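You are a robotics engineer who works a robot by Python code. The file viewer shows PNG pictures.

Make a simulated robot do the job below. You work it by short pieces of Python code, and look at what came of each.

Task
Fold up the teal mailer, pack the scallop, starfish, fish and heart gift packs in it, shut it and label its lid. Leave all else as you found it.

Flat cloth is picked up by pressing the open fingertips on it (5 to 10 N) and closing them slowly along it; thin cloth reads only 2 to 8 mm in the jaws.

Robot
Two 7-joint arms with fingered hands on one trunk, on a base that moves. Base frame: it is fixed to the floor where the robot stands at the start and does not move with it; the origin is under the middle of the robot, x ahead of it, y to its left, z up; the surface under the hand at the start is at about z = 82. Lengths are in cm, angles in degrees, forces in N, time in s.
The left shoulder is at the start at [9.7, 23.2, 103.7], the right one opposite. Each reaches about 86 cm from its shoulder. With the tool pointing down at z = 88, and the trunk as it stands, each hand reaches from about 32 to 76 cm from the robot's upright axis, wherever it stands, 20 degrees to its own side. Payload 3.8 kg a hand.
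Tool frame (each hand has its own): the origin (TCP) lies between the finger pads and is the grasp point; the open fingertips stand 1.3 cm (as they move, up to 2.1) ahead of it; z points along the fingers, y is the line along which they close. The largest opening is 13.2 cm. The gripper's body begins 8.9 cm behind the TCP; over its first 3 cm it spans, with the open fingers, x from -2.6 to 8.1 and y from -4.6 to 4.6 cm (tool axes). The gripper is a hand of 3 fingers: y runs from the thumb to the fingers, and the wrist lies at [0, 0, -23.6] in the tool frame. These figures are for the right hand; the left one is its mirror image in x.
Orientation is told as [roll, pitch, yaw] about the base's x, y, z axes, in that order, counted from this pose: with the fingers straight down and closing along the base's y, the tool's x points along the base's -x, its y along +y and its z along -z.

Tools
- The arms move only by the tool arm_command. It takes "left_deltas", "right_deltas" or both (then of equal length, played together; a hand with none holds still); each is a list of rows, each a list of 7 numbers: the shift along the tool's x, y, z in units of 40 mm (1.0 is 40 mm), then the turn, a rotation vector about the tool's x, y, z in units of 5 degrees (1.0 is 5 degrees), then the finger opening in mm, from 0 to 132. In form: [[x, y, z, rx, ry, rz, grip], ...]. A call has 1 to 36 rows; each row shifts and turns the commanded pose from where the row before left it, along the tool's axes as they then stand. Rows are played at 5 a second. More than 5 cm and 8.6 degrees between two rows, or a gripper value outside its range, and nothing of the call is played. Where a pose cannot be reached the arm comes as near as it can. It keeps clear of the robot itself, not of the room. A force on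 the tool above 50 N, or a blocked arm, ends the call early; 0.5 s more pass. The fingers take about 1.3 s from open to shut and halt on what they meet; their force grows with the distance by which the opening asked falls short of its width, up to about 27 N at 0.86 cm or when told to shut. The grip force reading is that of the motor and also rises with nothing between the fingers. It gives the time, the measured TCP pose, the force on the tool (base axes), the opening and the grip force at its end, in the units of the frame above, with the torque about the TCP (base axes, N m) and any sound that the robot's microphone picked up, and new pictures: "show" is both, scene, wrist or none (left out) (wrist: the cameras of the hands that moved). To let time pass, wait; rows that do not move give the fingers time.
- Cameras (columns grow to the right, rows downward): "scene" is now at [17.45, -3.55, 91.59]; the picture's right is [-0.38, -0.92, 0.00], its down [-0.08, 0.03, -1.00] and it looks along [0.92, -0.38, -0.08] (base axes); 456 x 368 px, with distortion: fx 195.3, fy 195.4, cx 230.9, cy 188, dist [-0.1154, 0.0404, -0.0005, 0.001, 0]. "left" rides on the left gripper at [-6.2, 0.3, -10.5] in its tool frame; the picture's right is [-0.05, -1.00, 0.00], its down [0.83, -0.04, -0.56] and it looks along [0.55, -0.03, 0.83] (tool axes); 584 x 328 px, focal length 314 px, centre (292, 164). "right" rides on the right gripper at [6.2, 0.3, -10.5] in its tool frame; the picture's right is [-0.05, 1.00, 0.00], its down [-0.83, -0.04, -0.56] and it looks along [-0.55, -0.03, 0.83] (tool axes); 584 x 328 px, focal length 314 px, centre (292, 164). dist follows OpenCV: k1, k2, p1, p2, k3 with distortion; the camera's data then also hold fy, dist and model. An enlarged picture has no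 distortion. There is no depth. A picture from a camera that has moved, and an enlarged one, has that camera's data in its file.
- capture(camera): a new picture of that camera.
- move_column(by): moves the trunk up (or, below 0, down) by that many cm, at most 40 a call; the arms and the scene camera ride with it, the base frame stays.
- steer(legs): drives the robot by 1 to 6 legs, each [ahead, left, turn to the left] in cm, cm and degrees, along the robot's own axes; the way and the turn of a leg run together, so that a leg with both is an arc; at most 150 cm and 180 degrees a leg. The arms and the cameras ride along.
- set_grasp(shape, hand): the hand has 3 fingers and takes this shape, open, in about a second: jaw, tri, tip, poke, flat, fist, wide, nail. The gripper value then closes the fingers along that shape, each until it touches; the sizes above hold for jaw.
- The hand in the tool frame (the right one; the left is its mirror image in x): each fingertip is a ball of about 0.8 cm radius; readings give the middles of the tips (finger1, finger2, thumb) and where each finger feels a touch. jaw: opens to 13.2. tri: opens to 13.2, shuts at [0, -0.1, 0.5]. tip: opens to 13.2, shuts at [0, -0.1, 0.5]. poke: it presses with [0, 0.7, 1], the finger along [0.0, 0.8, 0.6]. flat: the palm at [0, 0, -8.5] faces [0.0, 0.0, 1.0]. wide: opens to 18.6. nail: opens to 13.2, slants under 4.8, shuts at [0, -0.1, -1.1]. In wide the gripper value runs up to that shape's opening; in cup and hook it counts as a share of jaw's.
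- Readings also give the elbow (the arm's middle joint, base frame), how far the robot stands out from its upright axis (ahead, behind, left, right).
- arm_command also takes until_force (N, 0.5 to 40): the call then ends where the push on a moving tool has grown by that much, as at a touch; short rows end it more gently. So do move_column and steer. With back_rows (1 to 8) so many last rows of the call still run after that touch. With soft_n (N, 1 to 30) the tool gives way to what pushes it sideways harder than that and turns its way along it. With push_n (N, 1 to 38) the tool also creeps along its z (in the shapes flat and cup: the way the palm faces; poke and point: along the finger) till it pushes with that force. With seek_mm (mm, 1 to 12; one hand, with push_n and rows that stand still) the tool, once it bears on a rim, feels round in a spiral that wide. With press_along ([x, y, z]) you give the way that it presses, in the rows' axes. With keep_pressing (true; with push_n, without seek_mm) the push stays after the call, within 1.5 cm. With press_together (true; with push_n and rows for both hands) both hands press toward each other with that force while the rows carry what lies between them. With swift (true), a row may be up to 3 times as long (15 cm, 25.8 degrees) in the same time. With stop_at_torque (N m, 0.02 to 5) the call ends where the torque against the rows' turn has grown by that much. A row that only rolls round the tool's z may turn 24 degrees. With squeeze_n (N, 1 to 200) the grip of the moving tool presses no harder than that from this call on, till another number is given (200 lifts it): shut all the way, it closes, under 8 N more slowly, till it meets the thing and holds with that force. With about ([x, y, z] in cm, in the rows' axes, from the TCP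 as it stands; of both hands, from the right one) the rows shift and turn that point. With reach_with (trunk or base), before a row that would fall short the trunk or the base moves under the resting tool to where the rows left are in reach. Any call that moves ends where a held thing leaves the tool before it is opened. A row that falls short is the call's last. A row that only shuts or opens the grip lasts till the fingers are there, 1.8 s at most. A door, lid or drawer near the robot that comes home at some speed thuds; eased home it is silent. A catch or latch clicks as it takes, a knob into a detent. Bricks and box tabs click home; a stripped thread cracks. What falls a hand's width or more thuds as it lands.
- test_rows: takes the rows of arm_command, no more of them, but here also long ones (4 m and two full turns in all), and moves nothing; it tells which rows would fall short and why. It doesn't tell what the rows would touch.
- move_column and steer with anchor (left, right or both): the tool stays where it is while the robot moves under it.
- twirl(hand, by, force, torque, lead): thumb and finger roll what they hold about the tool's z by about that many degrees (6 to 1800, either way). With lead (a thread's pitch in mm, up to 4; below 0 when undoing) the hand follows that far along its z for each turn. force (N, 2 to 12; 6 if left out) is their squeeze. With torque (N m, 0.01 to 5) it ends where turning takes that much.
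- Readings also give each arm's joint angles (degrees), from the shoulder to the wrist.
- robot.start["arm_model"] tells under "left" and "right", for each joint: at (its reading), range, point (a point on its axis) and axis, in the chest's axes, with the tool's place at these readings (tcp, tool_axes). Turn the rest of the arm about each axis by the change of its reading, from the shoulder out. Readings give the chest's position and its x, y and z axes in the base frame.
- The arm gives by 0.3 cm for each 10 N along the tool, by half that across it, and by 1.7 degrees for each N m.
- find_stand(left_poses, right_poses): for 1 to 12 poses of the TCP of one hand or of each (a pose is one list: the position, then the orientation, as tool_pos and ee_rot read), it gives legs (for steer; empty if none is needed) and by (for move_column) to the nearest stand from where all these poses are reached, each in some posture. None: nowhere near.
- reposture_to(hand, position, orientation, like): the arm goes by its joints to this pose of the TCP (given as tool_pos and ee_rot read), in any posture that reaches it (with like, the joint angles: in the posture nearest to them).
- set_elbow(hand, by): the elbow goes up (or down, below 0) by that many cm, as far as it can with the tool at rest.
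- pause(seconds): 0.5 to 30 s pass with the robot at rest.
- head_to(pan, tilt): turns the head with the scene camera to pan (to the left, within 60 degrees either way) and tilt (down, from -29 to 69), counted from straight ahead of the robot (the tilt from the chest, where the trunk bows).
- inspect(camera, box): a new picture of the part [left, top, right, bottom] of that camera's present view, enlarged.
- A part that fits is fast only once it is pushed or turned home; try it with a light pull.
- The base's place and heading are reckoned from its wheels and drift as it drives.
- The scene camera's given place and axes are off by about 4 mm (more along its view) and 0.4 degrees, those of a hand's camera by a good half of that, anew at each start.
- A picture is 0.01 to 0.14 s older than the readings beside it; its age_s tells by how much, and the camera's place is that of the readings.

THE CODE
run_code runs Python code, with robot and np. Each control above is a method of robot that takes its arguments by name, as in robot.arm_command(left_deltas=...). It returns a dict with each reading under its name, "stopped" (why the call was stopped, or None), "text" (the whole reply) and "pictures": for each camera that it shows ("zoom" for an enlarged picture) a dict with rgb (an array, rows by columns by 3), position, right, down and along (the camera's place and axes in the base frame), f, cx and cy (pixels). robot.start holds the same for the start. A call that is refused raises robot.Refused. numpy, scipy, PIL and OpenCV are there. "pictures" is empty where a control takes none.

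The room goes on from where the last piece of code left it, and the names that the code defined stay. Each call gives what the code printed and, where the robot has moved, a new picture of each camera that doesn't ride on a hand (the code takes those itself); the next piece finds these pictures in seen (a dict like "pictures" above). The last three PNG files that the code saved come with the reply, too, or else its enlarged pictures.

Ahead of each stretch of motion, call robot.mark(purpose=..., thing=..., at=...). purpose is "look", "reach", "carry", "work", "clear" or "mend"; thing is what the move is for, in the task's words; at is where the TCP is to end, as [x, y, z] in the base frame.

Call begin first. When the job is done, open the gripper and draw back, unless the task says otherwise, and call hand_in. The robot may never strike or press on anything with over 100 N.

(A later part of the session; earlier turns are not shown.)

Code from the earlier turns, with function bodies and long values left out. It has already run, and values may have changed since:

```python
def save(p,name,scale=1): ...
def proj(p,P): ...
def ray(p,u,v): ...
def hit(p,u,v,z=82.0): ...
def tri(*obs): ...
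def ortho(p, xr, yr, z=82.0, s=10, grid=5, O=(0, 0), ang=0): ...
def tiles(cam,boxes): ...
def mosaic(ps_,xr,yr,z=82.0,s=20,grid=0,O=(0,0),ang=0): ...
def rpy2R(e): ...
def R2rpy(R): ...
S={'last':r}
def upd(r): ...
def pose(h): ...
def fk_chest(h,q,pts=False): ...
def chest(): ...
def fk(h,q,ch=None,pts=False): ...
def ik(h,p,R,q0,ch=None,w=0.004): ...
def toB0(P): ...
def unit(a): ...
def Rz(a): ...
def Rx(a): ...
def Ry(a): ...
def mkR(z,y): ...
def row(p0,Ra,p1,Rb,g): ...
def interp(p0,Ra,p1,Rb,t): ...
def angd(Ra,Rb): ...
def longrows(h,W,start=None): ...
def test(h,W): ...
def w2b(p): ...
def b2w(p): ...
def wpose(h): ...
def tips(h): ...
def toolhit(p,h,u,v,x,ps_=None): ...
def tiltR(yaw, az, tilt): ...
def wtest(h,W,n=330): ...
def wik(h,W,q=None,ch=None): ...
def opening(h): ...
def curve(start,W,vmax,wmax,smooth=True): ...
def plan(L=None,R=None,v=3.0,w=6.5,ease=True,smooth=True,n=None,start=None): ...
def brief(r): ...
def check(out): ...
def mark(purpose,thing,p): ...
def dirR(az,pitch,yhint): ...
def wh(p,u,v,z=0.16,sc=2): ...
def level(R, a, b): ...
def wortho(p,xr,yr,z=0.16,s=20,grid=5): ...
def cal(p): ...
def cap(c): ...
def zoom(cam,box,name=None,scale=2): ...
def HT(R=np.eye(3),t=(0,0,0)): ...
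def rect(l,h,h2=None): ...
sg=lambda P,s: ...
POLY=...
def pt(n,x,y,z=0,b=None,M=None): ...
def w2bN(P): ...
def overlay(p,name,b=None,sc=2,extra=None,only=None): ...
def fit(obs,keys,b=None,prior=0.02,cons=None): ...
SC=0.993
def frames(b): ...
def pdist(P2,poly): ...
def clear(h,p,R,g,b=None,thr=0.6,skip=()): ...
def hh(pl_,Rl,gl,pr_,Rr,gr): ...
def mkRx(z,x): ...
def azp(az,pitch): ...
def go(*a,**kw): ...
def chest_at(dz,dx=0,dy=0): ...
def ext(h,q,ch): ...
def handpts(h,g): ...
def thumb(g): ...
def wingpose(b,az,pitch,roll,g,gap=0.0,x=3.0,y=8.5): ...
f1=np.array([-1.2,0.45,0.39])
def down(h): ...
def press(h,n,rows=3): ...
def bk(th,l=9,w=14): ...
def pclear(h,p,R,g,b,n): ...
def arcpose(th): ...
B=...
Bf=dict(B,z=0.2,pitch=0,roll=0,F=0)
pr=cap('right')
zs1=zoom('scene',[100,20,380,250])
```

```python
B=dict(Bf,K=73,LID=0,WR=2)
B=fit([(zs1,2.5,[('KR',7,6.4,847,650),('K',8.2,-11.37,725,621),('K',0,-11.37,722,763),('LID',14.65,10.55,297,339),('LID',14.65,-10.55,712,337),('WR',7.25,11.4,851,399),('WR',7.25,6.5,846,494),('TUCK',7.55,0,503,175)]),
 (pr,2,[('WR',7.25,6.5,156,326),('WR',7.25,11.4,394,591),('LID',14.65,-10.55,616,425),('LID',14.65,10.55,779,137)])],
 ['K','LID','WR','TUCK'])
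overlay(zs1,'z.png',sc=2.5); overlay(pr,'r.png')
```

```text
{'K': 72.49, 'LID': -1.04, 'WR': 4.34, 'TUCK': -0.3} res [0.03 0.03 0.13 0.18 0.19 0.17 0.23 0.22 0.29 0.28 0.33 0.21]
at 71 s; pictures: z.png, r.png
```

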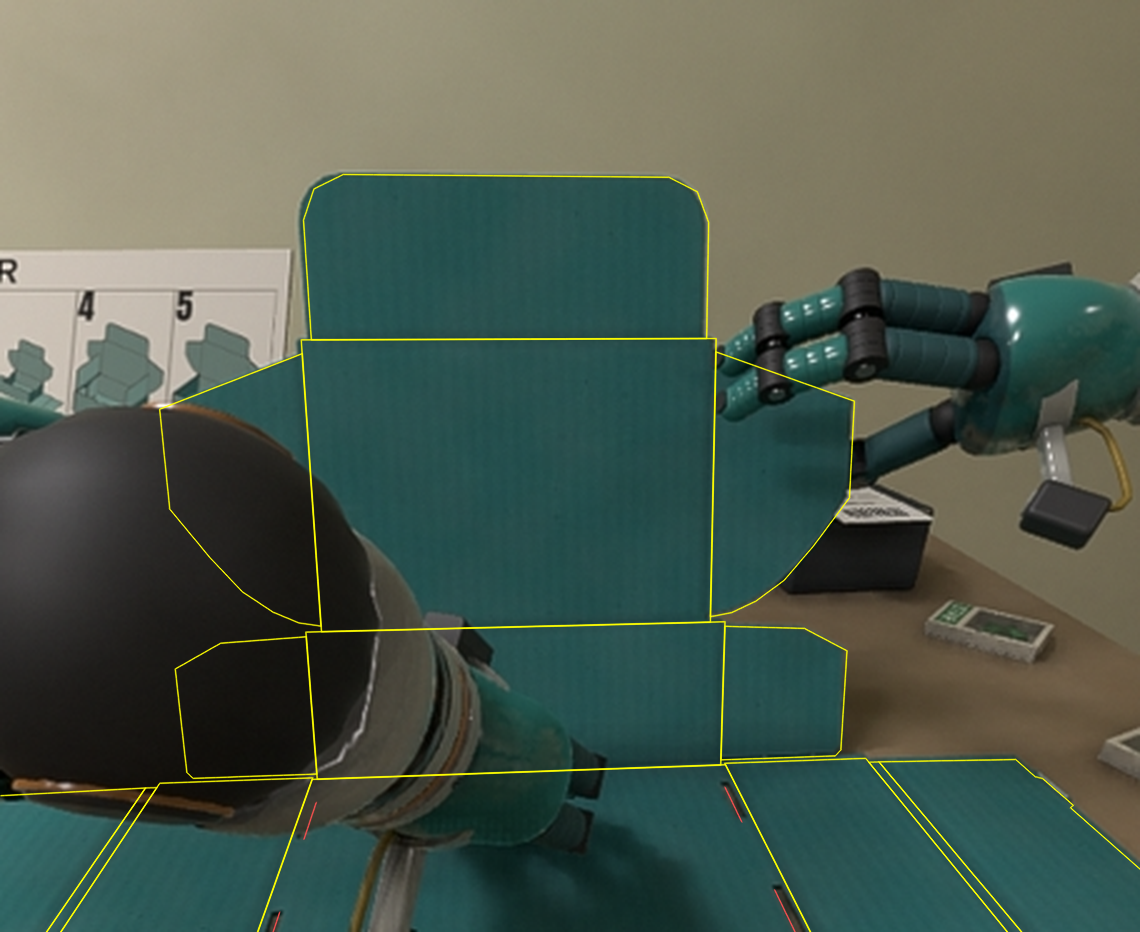

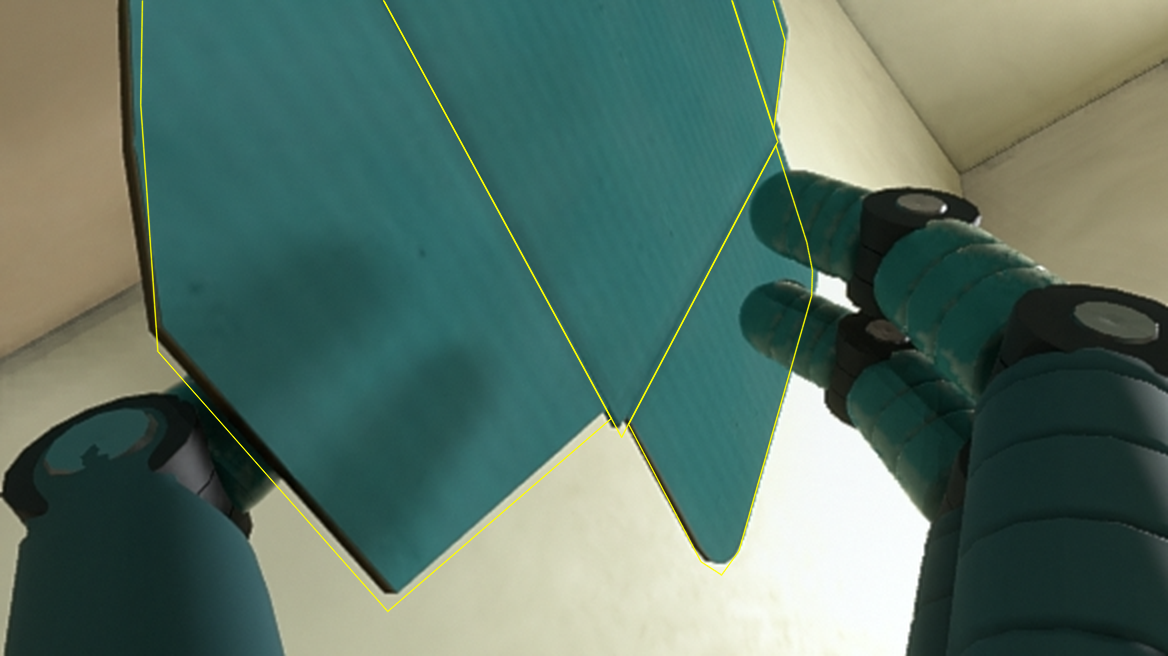

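```python
Bf=dict(B,z=0.2,pitch=0,roll=0,F=0,TUCK=0)
RLs=tiltR(118,-62,38)
pS=pt('base',1.0,19.4,b=Bf)+[0,0,1.0]-RLs@f1
def arcpose(th):
    b=bk(th,8,12); az=np.interp(th,[20,60,90,125],[52,70,84,90]); a=(az,np.interp(th,[20,90,135],[15,13,28]),np.interp(th,[20,90,135],[18,65,82]),6)
    p,R,g=wingpose(b,*a,gap=2,x=1.5,y=8.0); c=pclear('right',p,R,g,b,'WR'); return wingpose(b,*a,gap=2-c,x=1.5,y=8.0)
for th in (80,95,110,122,133):
    p,R,g=arcpose(th); print(th,np.round(p,1),clear('right',p,R,g,bk(th,8,12),1.5),'| L',clear('left',pS,RLs,0,bk(th,8,12),2,skip=('table',)))
print(wtest('right',[arcpose(t) for t in (80,95,110,122,133)]))
p,R=wpose('left')
WL_=[(p+[-1,1,2.5],R,0),(pS+[0,-2,2.6],RLs,0),(pS+[0,0,0.9],RLs,0)]
P=go(L=WL_,v=2.2,dry=True)['left']
print([(np.round(p,1),clear('left',p,R,g,B,0.5)) for p,R,g in P if clear('left',p,R,g,B,0.5)])
```

```text
80 [ -4.1 -10.9  18.2] LID:thT- 0.8 WR:thT- 0.0 | L SL:f1T+ 0.1 TL:f1T+ 0.3 IL:f1T+ 0.7
95 [ -8.5 -11.6  17.8] LID:thT- 0.8 WR:thT- 0.0 | L SL:f1T+ 0.1 TL:f1T+ 0.3 IL:f1T+ 0.7
110 [-12.7 -12.   16.5] LID:thT- 0.8 WR:thT- 0.0 | L SL:f1T+ 0.1 TL:f1T+ 0.3 IL:f1T+ 0.7
122 [-15.8 -12.3  14.7] LID:thT- 0.8 WR:thT- 0.0 | L KL:thd+ 1.8 SL:f1T+ 0.1 TL:f1T+ 0.3 IL:f1T+ 0.7
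133 [-18.2 -12.5  12.6] LID:thT- 0.8 WR:thT- 0.0 | L KL:thd+ 1.2 SL:f1T+ 0.1 TL:f1T+ 0.3 IL:f1T+ 0.7
every row is in reach right fingertips at the last pose, as now bent (base frame): [[19.3, -19.9, 93.7], [19.9, -18.9, 95.9], [26.7, -22.1, 93.9]]
rows 12 test: every row is in reach
left 
[]
at 71 s; pictures: scene
```

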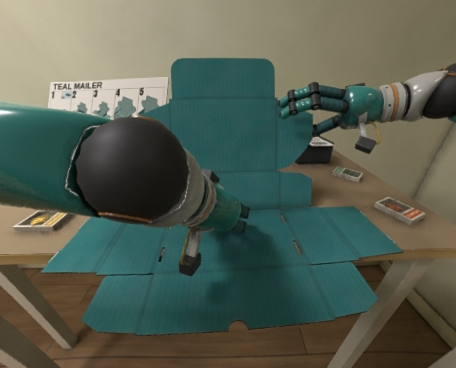

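```python
mark('reach','teal mailer side panel',pS)
WL_=[(p+[-1,1,2.8],R,0),(pS+[0,-2,3.0],RLs,0),(pS+[0,0,1.3],RLs,0)]
r=go(L=WL_,v=2.2,quiet=True)
p,R=wpose('left'); print(p-pS)
r=go(L=[(pS+[0,0,-1.0],RLs,0)],v=0.45,ease=False,until_force=6,quiet=True)
press('left',16,4)
mark('work','teal mailer back wall',arcpose(133)[0])
r=go(R=[arcpose(t) for t in (80,95,110,122,133)],v=1.8,hold=4)
zs0=zoom('scene',[0,0,456,368]); overlay(zs0,'z0.png',bk(133,8,12),sc=2.5)
r=go(R=[arcpose(t) for t in (120,105,90,74)],v=2.0,hold=1)
pr=cap('right'); overlay(pr,'r.png',bk(88,0,4)); 
zs1=zoom('scene',[0,0,456,368]); overlay(zs1,'z.png',bk(88,0,4),sc=2.5)
```

```text
[-0.01470088  0.08312527  0.63388204]
t=75.8 stopped=None
 L p=[-10.64, 19.21, 1.95] z=[0.29, -0.55, -0.78] y=[-0.88, -0.47, -0.0] F=[-3.9, -0.3, 17.9] open=0.00 gf=27.1
 R p=[0.6, -10.57, 17.69] z=[0.29, 0.93, -0.23] y=[-0.69, 0.37, 0.62] F=[0.4, -1.1, -0.2] open=5.97 gf=0.1
  left_mean force: [-2.27, 0.7, 11.79]
  left_still pressing with: 16
  left_touch: [[-1.25, -0.52, 0.54], None, None]
  right_mean force: [0.06, 0.0, -0.22]
  left joints allow a turn about the tool's z of: [240.0, -240.0]
t=80.0 stopped=None
 L p=[-10.6, 19.22, 1.95] z=[0.29, -0.55, -0.78] y=[-0.88, -0.47, -0.01] F=[-3.5, -1.0, 15.1] open=0.00 gf=26.9
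 R p=[-18.06, -12.53, 12.72] z=[0.0, 0.89, -0.46] y=[-0.99, 0.06, 0.12] F=[0.4, 0.4, 1.6] open=5.98 gf=0.1
  left_mean force: [-3.88, -0.54, 15.37]
  left_still pressing with: 16
  left_touch: [[-1.23, -0.55, 0.46], None, None]
  right_mean force: [0.61, 0.14, 0.7]
  right_touch: [None, None, [0.52, -3.37, 0.85]]
  right joints allow a turn about the tool's z of: [350.0, -30.0]
t=82.5 stopped=None
 L p=[-10.59, 19.22, 1.95] z=[0.29, -0.55, -0.78] y=[-0.88, -0.47, -0.01] F=[-3.6, -0.8, 15.3] open=0.00 gf=26.3
 R p=[-2.15, -10.66, 18.13] z=[0.23, 0.95, -0.23] y=[-0.78, 0.32, 0.54] F=[-0.4, 0.5, -0.1] open=5.98 gf=0.1
  left_still pressing with: 16
  left_touch: [[-1.23, -0.51, 0.57], None, None]
  right joints allow a turn about the tool's z of: [320.0, -50.0]
at 83 s; pictures: scene, z0.png, r.png, z.png
```

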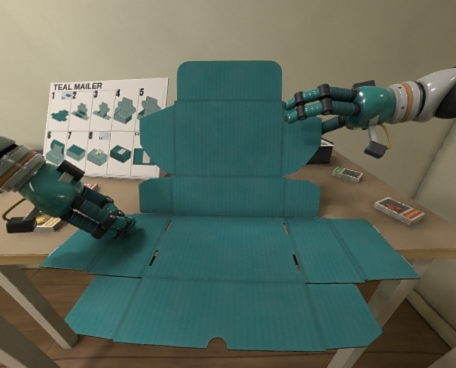

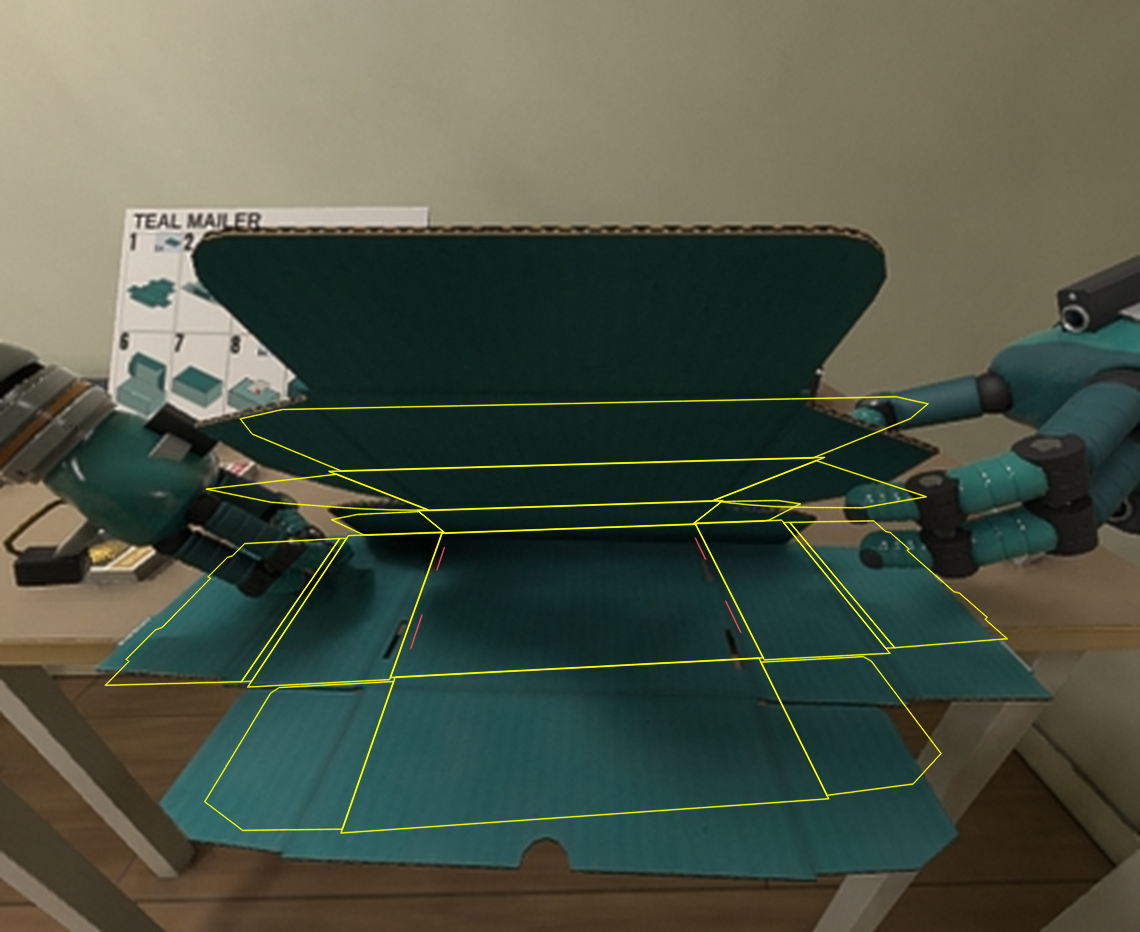

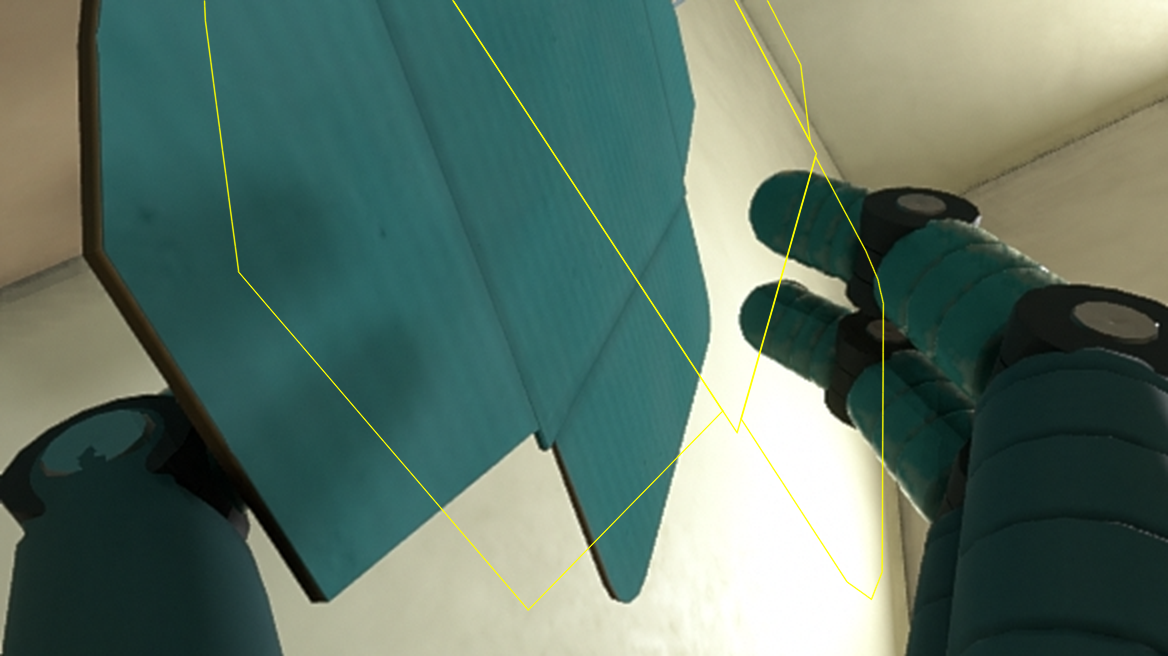

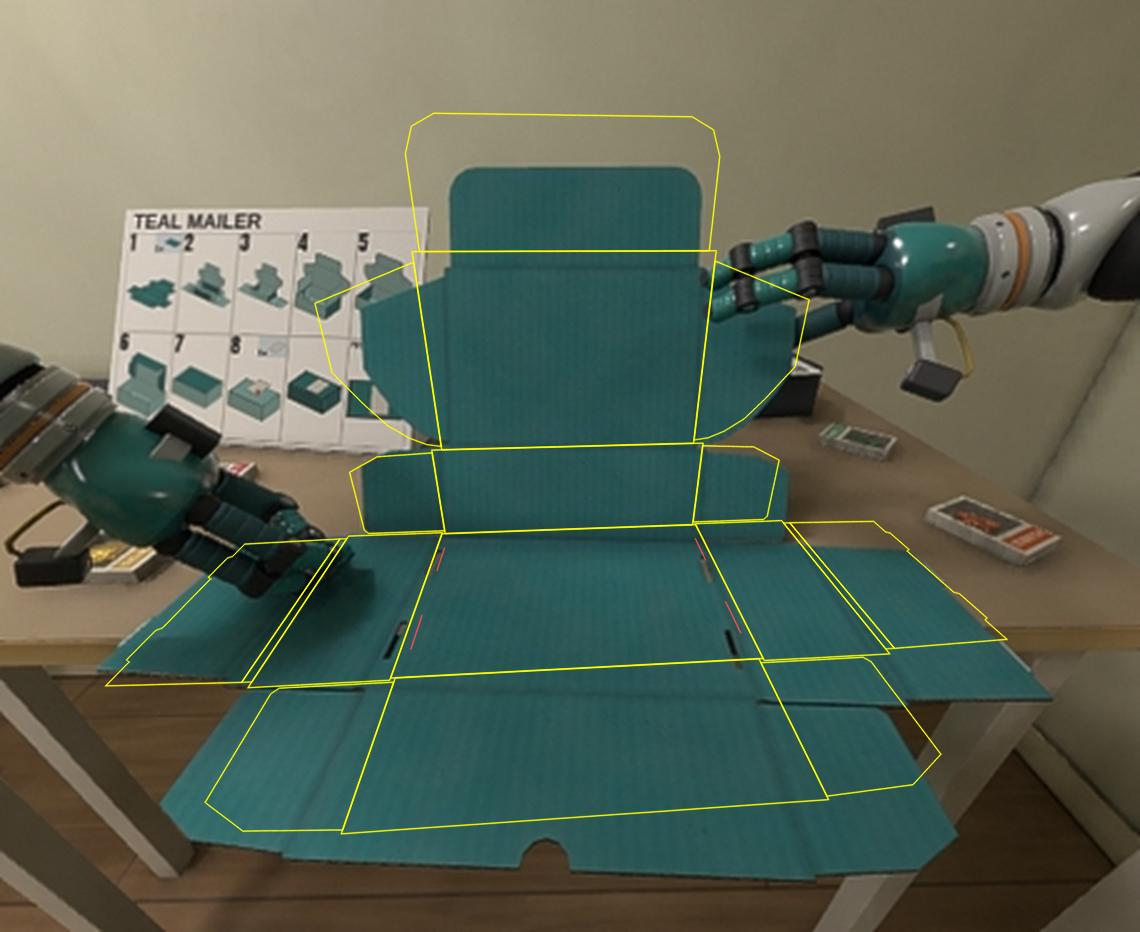

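```python
B=dict(Bf,K=76,LID=0,WR=3,yaw=-3,u=-13.5)
B=fit([(zs1,2.5,[('IL',8,7,96,667),('IR',8,-7,1053,697),('IR',8,7,909,550),('FL',7,6.4,159,803),('FR',7,-6.4,958,832),('F',8.1,-11.37,283,857),('F',8.1,11.37,816,878),('base',5.4,-11,703,557),('base',-2.4,-11,729,630),('base',-5.4,-11,741,667),('base',-5.4,11,387,657),('base',-2.4,11,403,622),('KR',7,6.4,789,471),('LID',14.65,10.55,446,268),('LID',14.65,-10.55,705,268),('WL',7.25,-11.4,359,304),('WL',7.25,-6.5,364,371),('TUCK',7.55,0,576,168)]),
 (pr,2,[('WR',7.25,6.5,95,252),('WR',7.25,11.4,322,600),('LID',14.65,-10.55,545,446),('LID',14.65,10.55,686,193)])],
 ['u','v','yaw','K','LID','WR'])
b0=fit([(zs0,2.5,[('LID',14.65,10.55,298,395),('LID',14.65,-10.55,812,398),('WR',7.25,11.4,938,449),('KR',7,6.4,816,517),('TUCK',7.55,0,535,232),('TUCK',7.55,8,235,232),('TUCK',7.55,-8,838,232)])],['K','LID','WR'],dict(B,K=122,LID=8,WR=10))
overlay(zs1,'z.png',sc=2.5); overlay(zs0,'z0.png',b0,sc=2.5); overlay(pr,'r.png')
```

```text
{'u': -13.04, 'v': 1.06, 'yaw': -1.9, 'K': 71.6, 'LID': -3.32, 'WR': 3.07} res [0.37 0.24 0.27 0.18 0.17 0.13 0.1  0.13 0.23 0.22 0.19 0.26 0.1  0.
 0.04 0.36 0.22 0.1  0.26 0.15 0.25 0.27]
{'K': 126.31, 'LID': 2.87, 'WR': 5.81} res [0.25 0.17 0.05 0.15 0.19 0.16 0.06]
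at 83 s; pictures: z.png, z0.png, r.png
```

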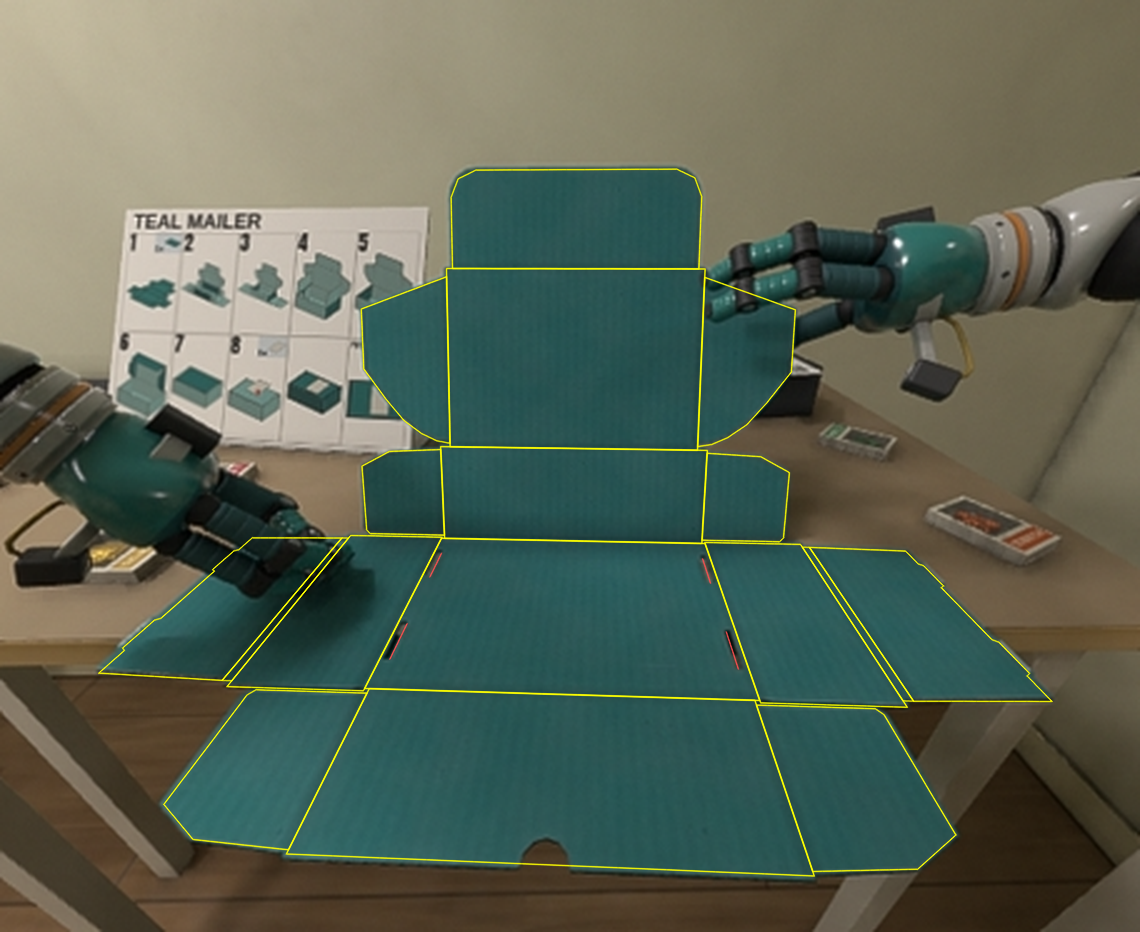

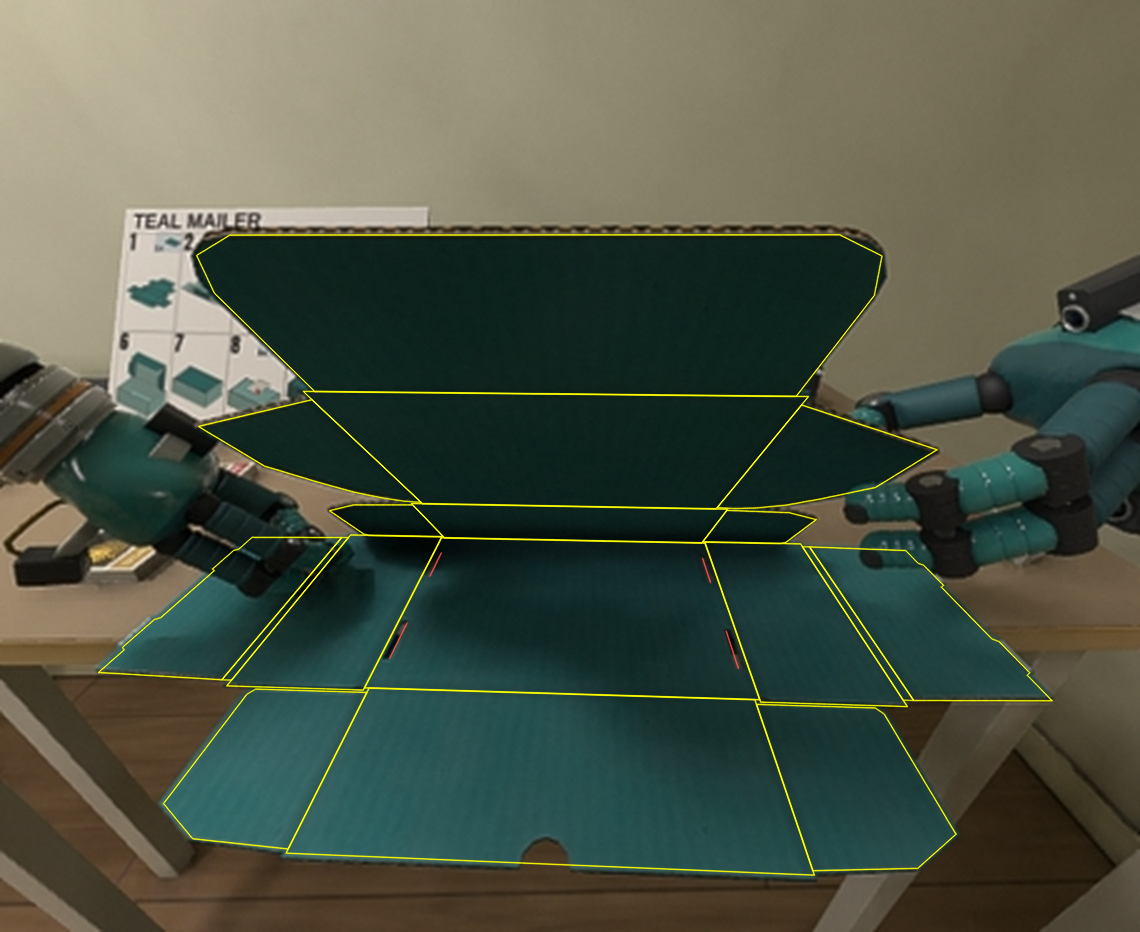

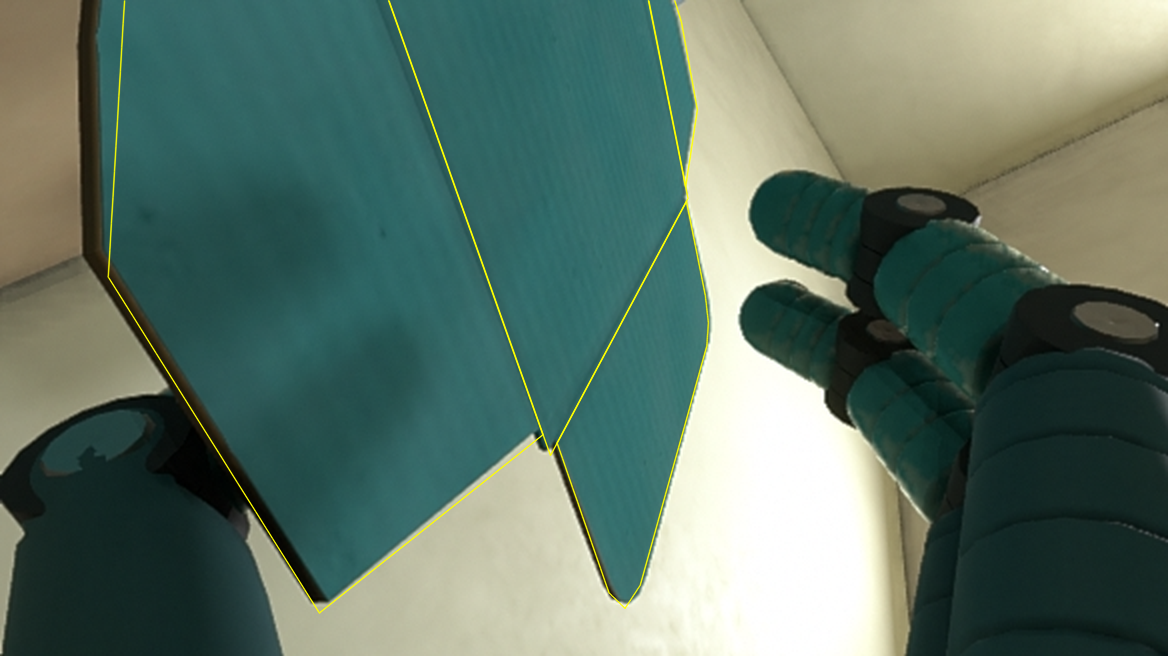

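```python
Bf=dict(B)
def arcpose(th):
    b=bk(th,3,6); az=np.interp(th,[20,60,90,125],[52,70,84,88]); a=(az,np.interp(th,[20,90,145],[15,13,30]),np.interp(th,[20,90,135],[18,65,82]),6)
    p,R,g=wingpose(b,*a,gap=2,x=1.5,y=8.0); c=pclear('right',p,R,g,b,'WR'); return wingpose(b,*a,gap=2-c,x=1.5,y=8.0)
for th in (80,95,110,122,133,144):
    p,R,g=arcpose(th); print(th,np.round(p,1),clear('right',p,R,g,bk(th,3,6),1.5),'| L',clear('left',*wpose('left'),0,bk(th,3,6),2,skip=('table','SL','TL','IL')))
print(np.round(pt('TUCK',7.5,0,b=bk(144,3,6)),1))
mark('work','teal mailer back wall',arcpose(144)[0])
press('left',23,3)
r=go(R=[arcpose(t) for t in (85,100,115,130,144)],v=1.8,hold=4)
zs0=zoom('scene',[0,0,456,368]); overlay(zs0,'z0.png',bk(144,3,6),sc=2.5)
r=go(R=[arcpose(t) for t in (128,112,96,78)],v=2.2,hold=1)
pr=cap('right'); overlay(pr,'r.png',bk(85,0,3)); 
zs1=zoom('scene',[0,0,456,368]); overlay(zs1,'z.png',bk(85,0,3),sc=2.5)
```

```text
80 [ -6.2 -11.3  18.1] LID:thT- 0.8 WR:thT- 0.0 | L 
95 [-10.6 -11.5  17.9] LID:thT- 0.8 WR:thT- 0.0 | L 
110 [-14.9 -11.5  16.8] LID:thT- 0.8 WR:thT- 0.0 | L 
122 [-18.  -11.5  15.2] LID:thT- 0.8 WR:thT- -0.0 | L KL:thd+ 1.6
133 [-20.5 -11.5  13.2] LID:thT- 0.8 WR:thT- -0.0 | L KL:thd+ 1.0 WL:f2p+ 1.7
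144 [-22.7 -11.4  10.9] LID:thT- 0.8 TUCK:f2T+ 1.2 WR:thT- 0.0 | L KL:thd+ 0.4 WL:f2m+ 1.0
[-30.6   1.6  17. ]
t=83.3 stopped=None
 L p=[-10.73, 19.13, 1.98] z=[0.3, -0.55, -0.78] y=[-0.88, -0.47, -0.01] F=[-5.3, -1.7, 23.1] open=0.00 gf=27.1
 R p=[-2.2, -10.77, 18.21] z=[0.23, 0.95, -0.23] y=[-0.78, 0.32, 0.54] F=[0.6, -0.1, -0.3] open=5.98 gf=0.0
  left_mean force: [-5.23, 0.56, 20.1]
  left_still pressing with: 23
  left_touch: [[-1.3, -0.69, 0.47], None, None]
  right_mean force: [0.0, -0.08, -0.16]
  right_touch: [None, None, [0.2, -3.08, 0.22]]
  left joints allow a turn about the tool's z of: [240.0, -240.0]
t=87.4 stopped=None
 L p=[-10.69, 19.12, 1.98] z=[0.3, -0.55, -0.78] y=[-0.88, -0.47, -0.01] F=[-5.3, -1.9, 23.4] open=0.00 gf=27.2
 R p=[-22.5, -11.43, 10.89] z=[0.03, 0.87, -0.49] y=[-0.99, 0.09, 0.09] F=[2.5, -0.7, 1.4] open=5.95 gf=0.0
  left_mean force: [-5.67, 0.42, 22.36]
  left_still pressing with: 23
  left_touch: [[-1.3, -0.67, 0.51], None, None]
  right_mean force: [2.18, -0.08, 1.79]
  right_touch: [None, None, [0.54, -3.61, 0.79]]
  right joints allow a turn about the tool's z of: [350.0, -30.0]
t=90.1 stopped=None
 L p=[-10.63, 19.24, 2.01] z=[0.3, -0.55, -0.78] y=[-0.88, -0.47, -0.01] F=[-5.1, -1.4, 23.2] open=0.00 gf=26.7
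 R p=[-5.63, -10.94, 18.08] z=[0.19, 0.96, -0.23] y=[-0.82, 0.28, 0.5] F=[-0.2, 0.4, 0.0] open=6.01 gf=0.0
  left_still pressing with: 23
  left_touch: [[-1.32, -0.61, 0.53], None, None]
  right joints allow a turn about the tool's z of: [320.0, -50.0]
at 90 s; pictures: scene, z0.png, r.png, z.png
```

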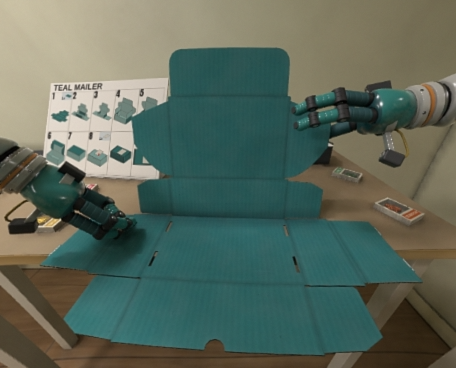

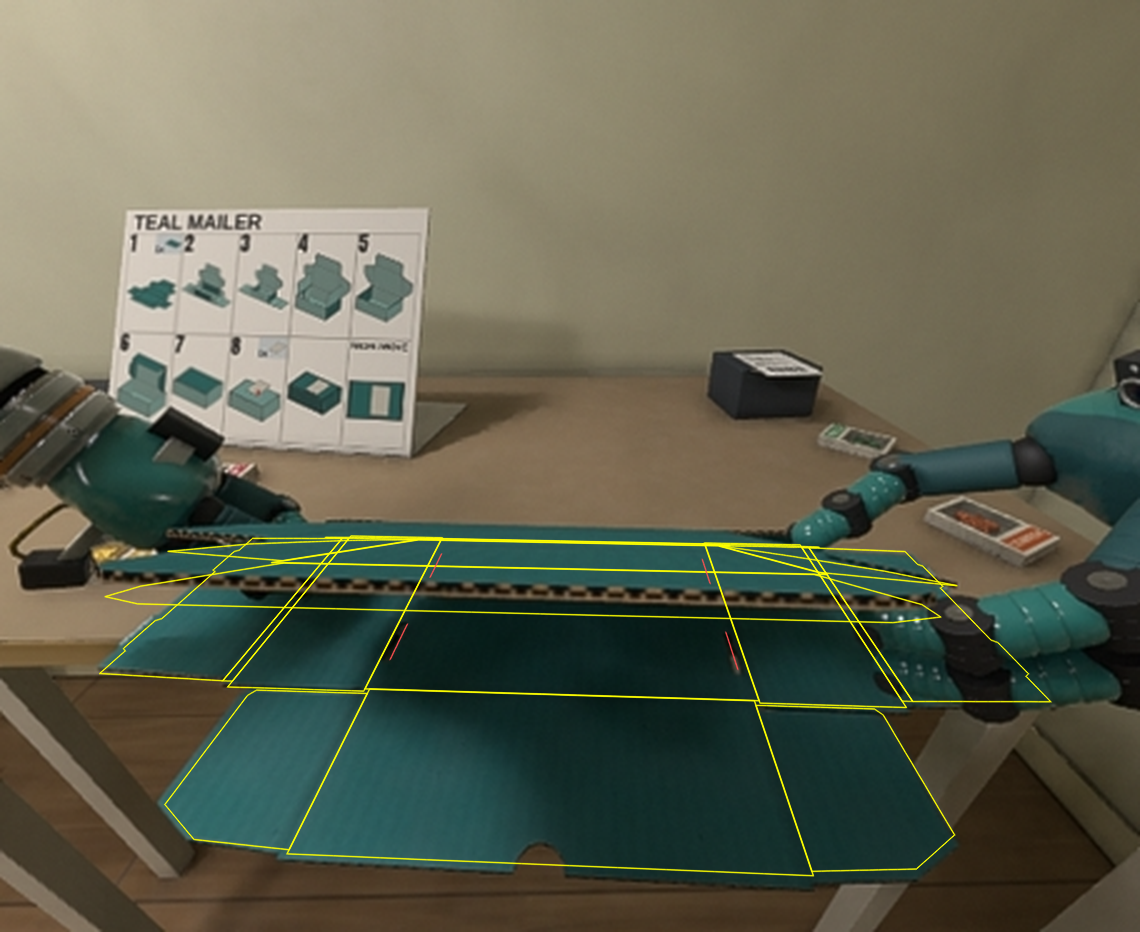

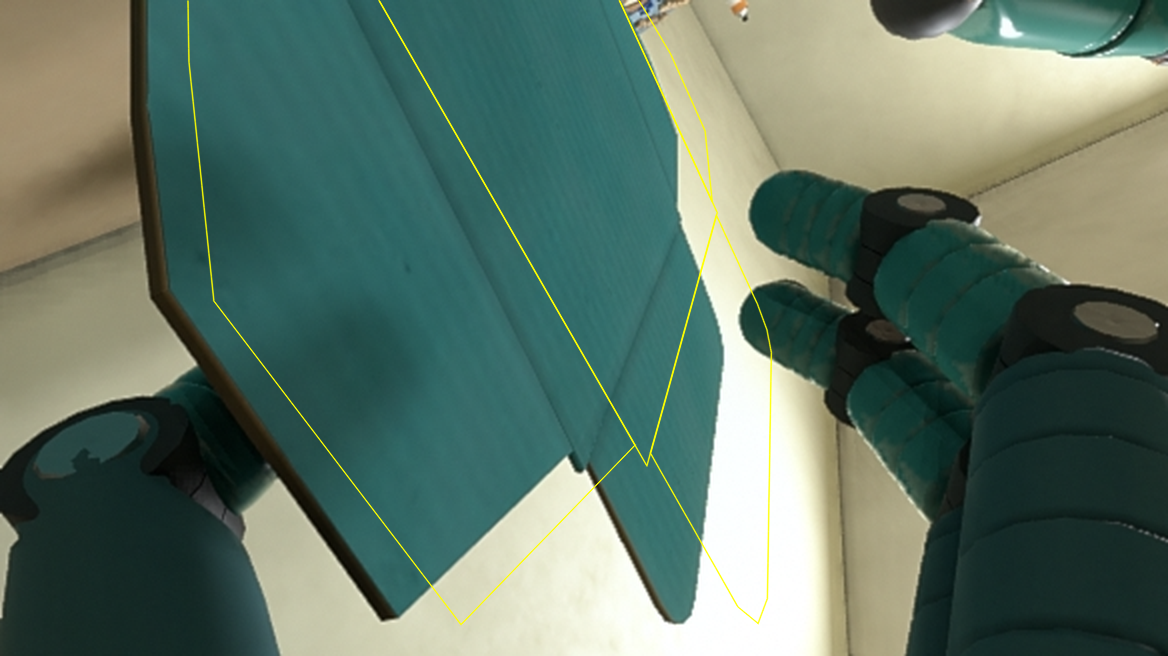

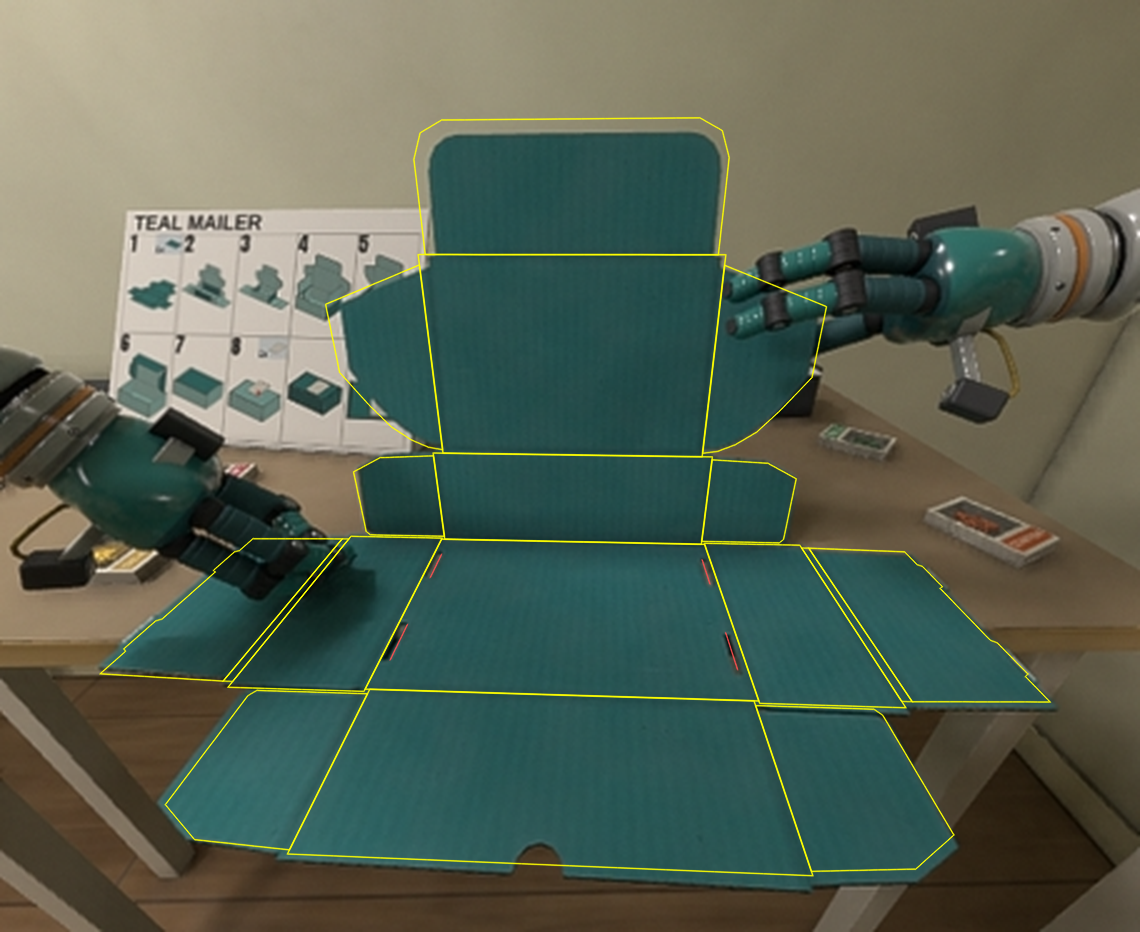

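```python
B=dict(Bf,K=81,LID=-2,WR=3)
B=fit([(zs1,2.5,[('IL',8,7,97,667),('IR',8,-7,1056,707),('FL',7,6.4,158,801),('FR',7,-6.4,958,845),('F',8.1,-11.37,277,860),('F',8.1,11.37,810,890),('SR',8.3,-7.65,906,712),('base',5.4,-11,704,560),('base',-2.4,-11,728,633),('base',-5.4,-11,740,671),('base',-5.4,11,385,657),('base',-2.4,11,401,624),('KR',7,6.4,796,479),('KL',7,-6.4,357,470),('LID',14.65,10.55,428,258),('LID',14.65,-10.55,722,258),('WL',7.25,-11.4,339,303),('TUCK',7.55,0,576,133)]),
 (pr,2,[('WR',7.25,6.5,161,295),('WR',7.25,11.4,391,617),('LID',14.65,-10.55,579,469),('LID',14.65,10.55,680,218)])],
 ['u','v','yaw','K','LID','WR','F'])
b0=fit([(zs0,2.5,[('WL',7.25,-11.4,166,533),('TUCK',7.55,8,130,578),('TUCK',7.55,0,520,588),('TUCK',7.55,-8,905,600),('KL',4.5,-7.72,345,521)])],['K','LID'],dict(B,K=140,LID=8,WR=10))
overlay(zs1,'z.png',sc=2.5); overlay(pr,'r.png')
print(S['last']['right_joint angles'],S['last']['left_joint angles'])
```

```text
{'u': -13.22, 'v': 1.14, 'yaw': -2.6, 'K': 81.6, 'LID': -2.66, 'WR': 4.14, 'F': 0.27} res [0.29 0.17 0.14 0.12 0.2  0.18 0.11 0.18 0.27 0.27 0.24 0.29 0.02 0.09
 0.08 0.16 0.07 0.24 0.29 0.22 0.28 0.41]
{'K': 135.93, 'LID': 12.48} res [0.13 0.03 0.57 0.41 0.3 ]
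[40.3, 45.8, -18.7, 90.1, 117.6, -59.8, -122.9] [71.8, 75.1, -88.2, 108.0, -83.5, 23.7, 66.4]
at 90 s; pictures: z.png, r.png
```

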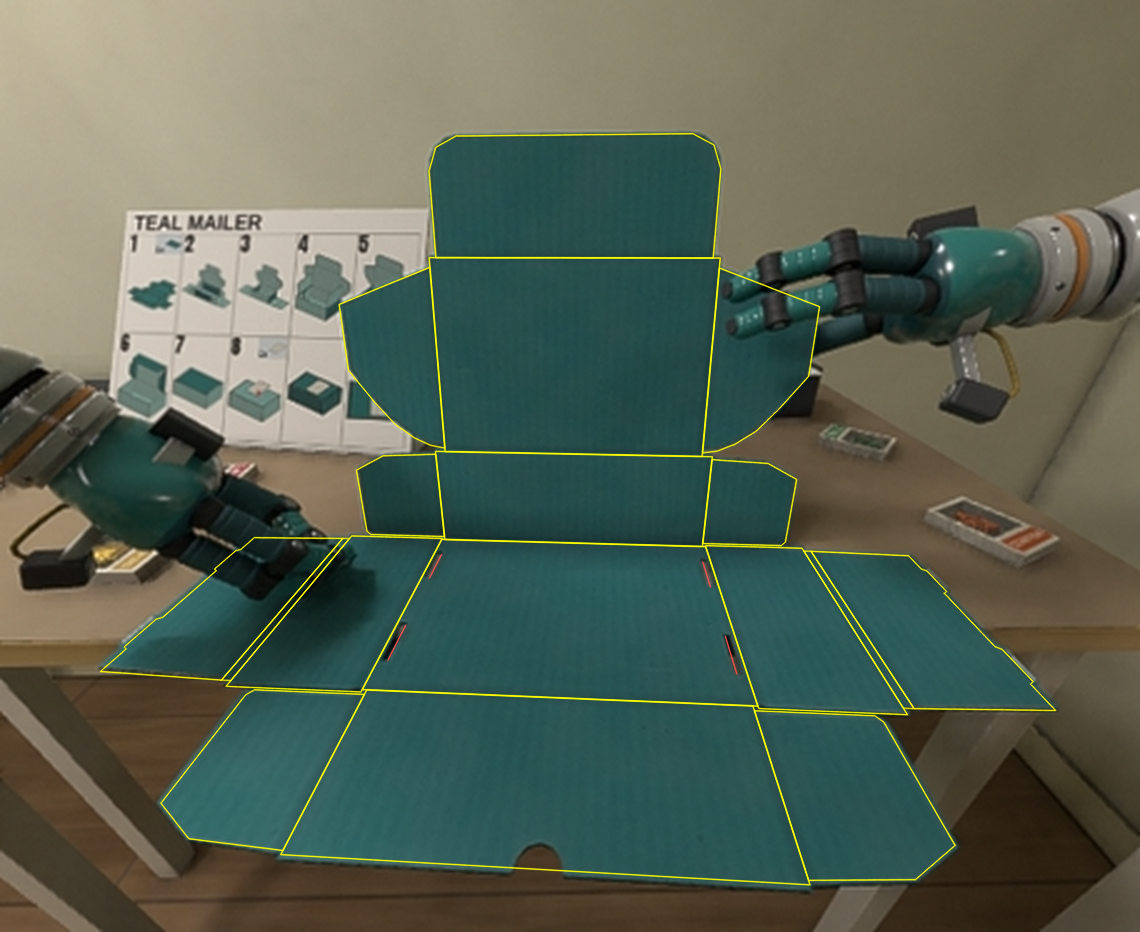

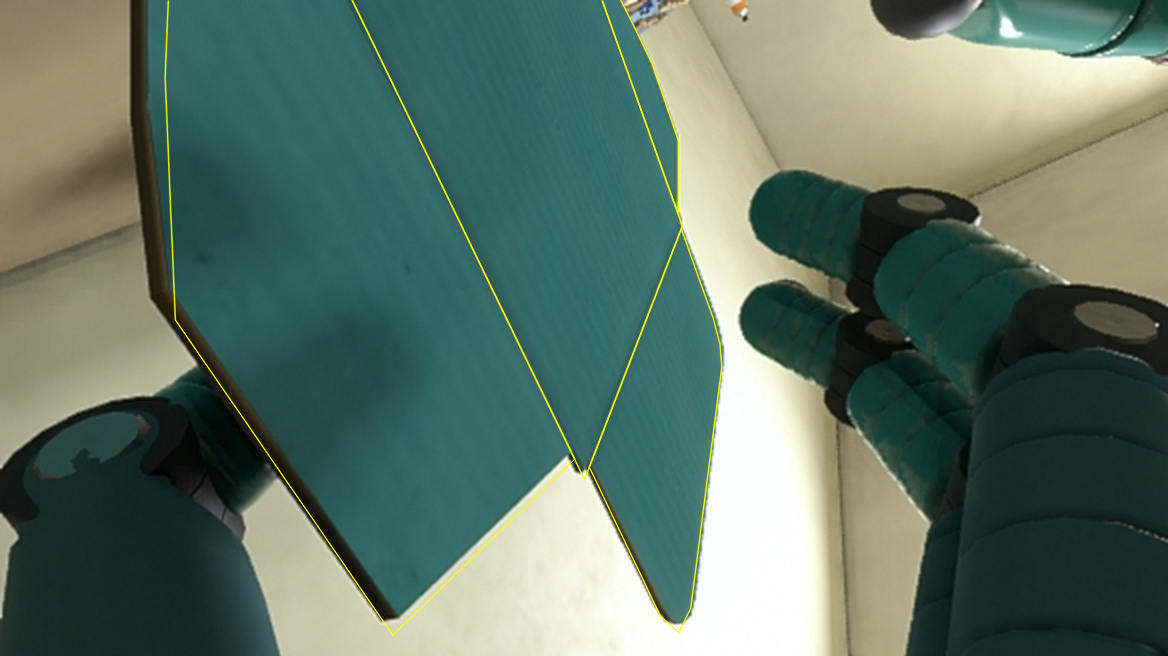

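```python
def bx(u,v,z,b=None):
    b=b or B; return np.array([b['u'],b['v'],0])+Rz(b['yaw'])@np.array([u,v,z],float)
def bR(R,b=None): return Rz((b or B)['yaw'])@R
def touchpose(h,R,g,b,n,x,y,side=-1,tip=(0,0,0.4),parts=None,gap=0.0,info=False):
    M=frames(b)[n]; nrm=unit(M[:3,2])*side; nm,P,rd=handpts(h,g)
    p=pt(n,x,y,0,b=b)+nrm*12-R@np.asarray(tip,float)
    Q=(np.linalg.inv(M)@np.c_[p+P@R.T,np.ones(len(P))].T).T; d=pdist(Q[:,:2],POLY[n]); m=d<rd
    if parts: m&=np.array([k.startswith(parts) for k in nm])
    c=np.where(m,side*Q[:,2]*SC-np.sqrt(np.maximum(rd**2-d**2,0))-0.08,99); i=c.argmin()
    p=p-nrm*(c[i]-gap)
    return ((p,R,g),(nm[i],np.round(Q[i,:2],1).tolist())) if info else (p,R,g)
def rollR(az,pitch,roll):
    # roll 0: tool x up; the roll turns about the fingers' direction
    return mkRx(azp(az,pitch),(0,0,1))@Rz(roll)
RRh=bR(tiltR(0,90,24)); pRh=bx(1.6,-2.5,1.25)-RRh@np.array([0,-0.3,0.35])
def fpose(F,gap=0,info=False):
    b=dict(B,F=F); k=[0,45,90,135]
    R=bR(rollR(np.interp(F,k,[-58,-56,-55,-62]),np.interp(F,k,[0,3,14,36]),np.interp(F,k,[0,-25,-50,-60])))
    return touchpose('left',R,0,b,'F',np.interp(F,k,[5.8,6.3,6.4,6.4]),-5.5,gap=gap,info=info)
for F in (0,20,45,70,90,110,125,135):
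    (p,R,g),inf=fpose(F,info=True); b=dict(B,F=F)
    print(F,np.round(p,1),inf,clear('left',p,R,g,b,1.5,skip=('F',)),'| R',clear('right',pRh,RRh,0,b,1.5,skip=('base','table')),hh(p,R,0,pRh,RRh,0))
p,R=wpose('left'); s0=fpose(0,1.0)
WL_=[(p+[-2,1,4],R,0),((-30,24,6),bR(rollR(-58,25,0)),0),(s0[0]+[-5.5,6,0],s0[1],0),s0]
q=wik('left',WL_+[fpose(F) for F in (45,90,135)])
print(wtest('left',WL_+[fpose(F) for F in (20,45,70,90,110,135)]))
```

```text
0 [-26.4   7.5  -2. ] ('f2d', [7.8, -5.6]) FL:body- 0.7 | R  (np.float64(13.8), 'thT', 'f1T')
20 [-26.9   7.6   0.4] ('f2T', [6.7, -5.2]) FL:thm- 1.2 | R  (np.float64(13.8), 'thT', 'f1d')
45 [-26.3   7.5   3.3] ('f2T', [7.2, -5.4])  | R  (np.float64(12.9), 'thT', 'f1d')
70 [-24.4   7.4   5.6] ('f2T', [7.4, -5.5]) FL:thm- 1.5 | R  (np.float64(10.9), 'f2T', 'f1m')
90 [-22.1   7.3   6.7] ('f2T', [7.6, -5.5]) FL:thm- 1.4 | R  (np.float64(8.8), 'f2T', 'f1m')
110 [-19.6   7.2   6.8] ('f2T', [7.7, -5.4]) FL:thm- 0.8 | R  (np.float64(6.7), 'f2T', 'f1m')
125 [-18.    7.1   6.4] ('thd', [5.7, -8.2]) FL:thm- 0.9 | R  (np.float64(5.5), 'f2T', 'f1m')
135 [-17.    7.1   5.8] ('thd', [5.9, -8.2]) FL:thm- 0.9 | R F:f1m+ 1.0 (np.float64(4.9), 'f2T', 'f1m')
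   [-12.6  20.2   6. ] [ 73.  82. -86. 115. -82.  27.  67.] 0.0 0.0 elbow [-39.  52.  38.]
   [-30  24   6] [  54.  103. -106.  131. -131.  -28.   90.] 0.0 0.0 elbow [-50.  56.  41.]
   [-31.9  13.5  -3. ] [  33.   66.  -98.  107. -126.  -54.   69.] 0.0 0.0 elbow [-46.  51.  21.]
   [-26.4   7.5  -3. ] [  38.   58.  -95.  104. -118.  -46.   67.] 0.0 0.0 elbow [-42.  48.  19.]
   [-26.3   7.5   3.3] [  40.   66.  -92.  121. -104.  -39.   79.] 0.0 0.0 elbow [-43.  51.  23.]
   [-22.1   7.3   6.7] [ 52.  72. -91. 130. -71. -27.  85.] 0.0 0.0 elbow [-40.  51.  28.]
   [-17.    7.1   5.8] [  92.   67. -117.  124.  -33.  -14.   83.] 0.0 0.0 elbow [-31.  46.  40.]
every row is in reach left fingertips at the last pose, as now bent (base frame): [[28.7, -2.3, 85.8], [30.7, -3.1, 86.8], [29.6, -2.7, 86.4]]
at 90 s; pictures: scene
```

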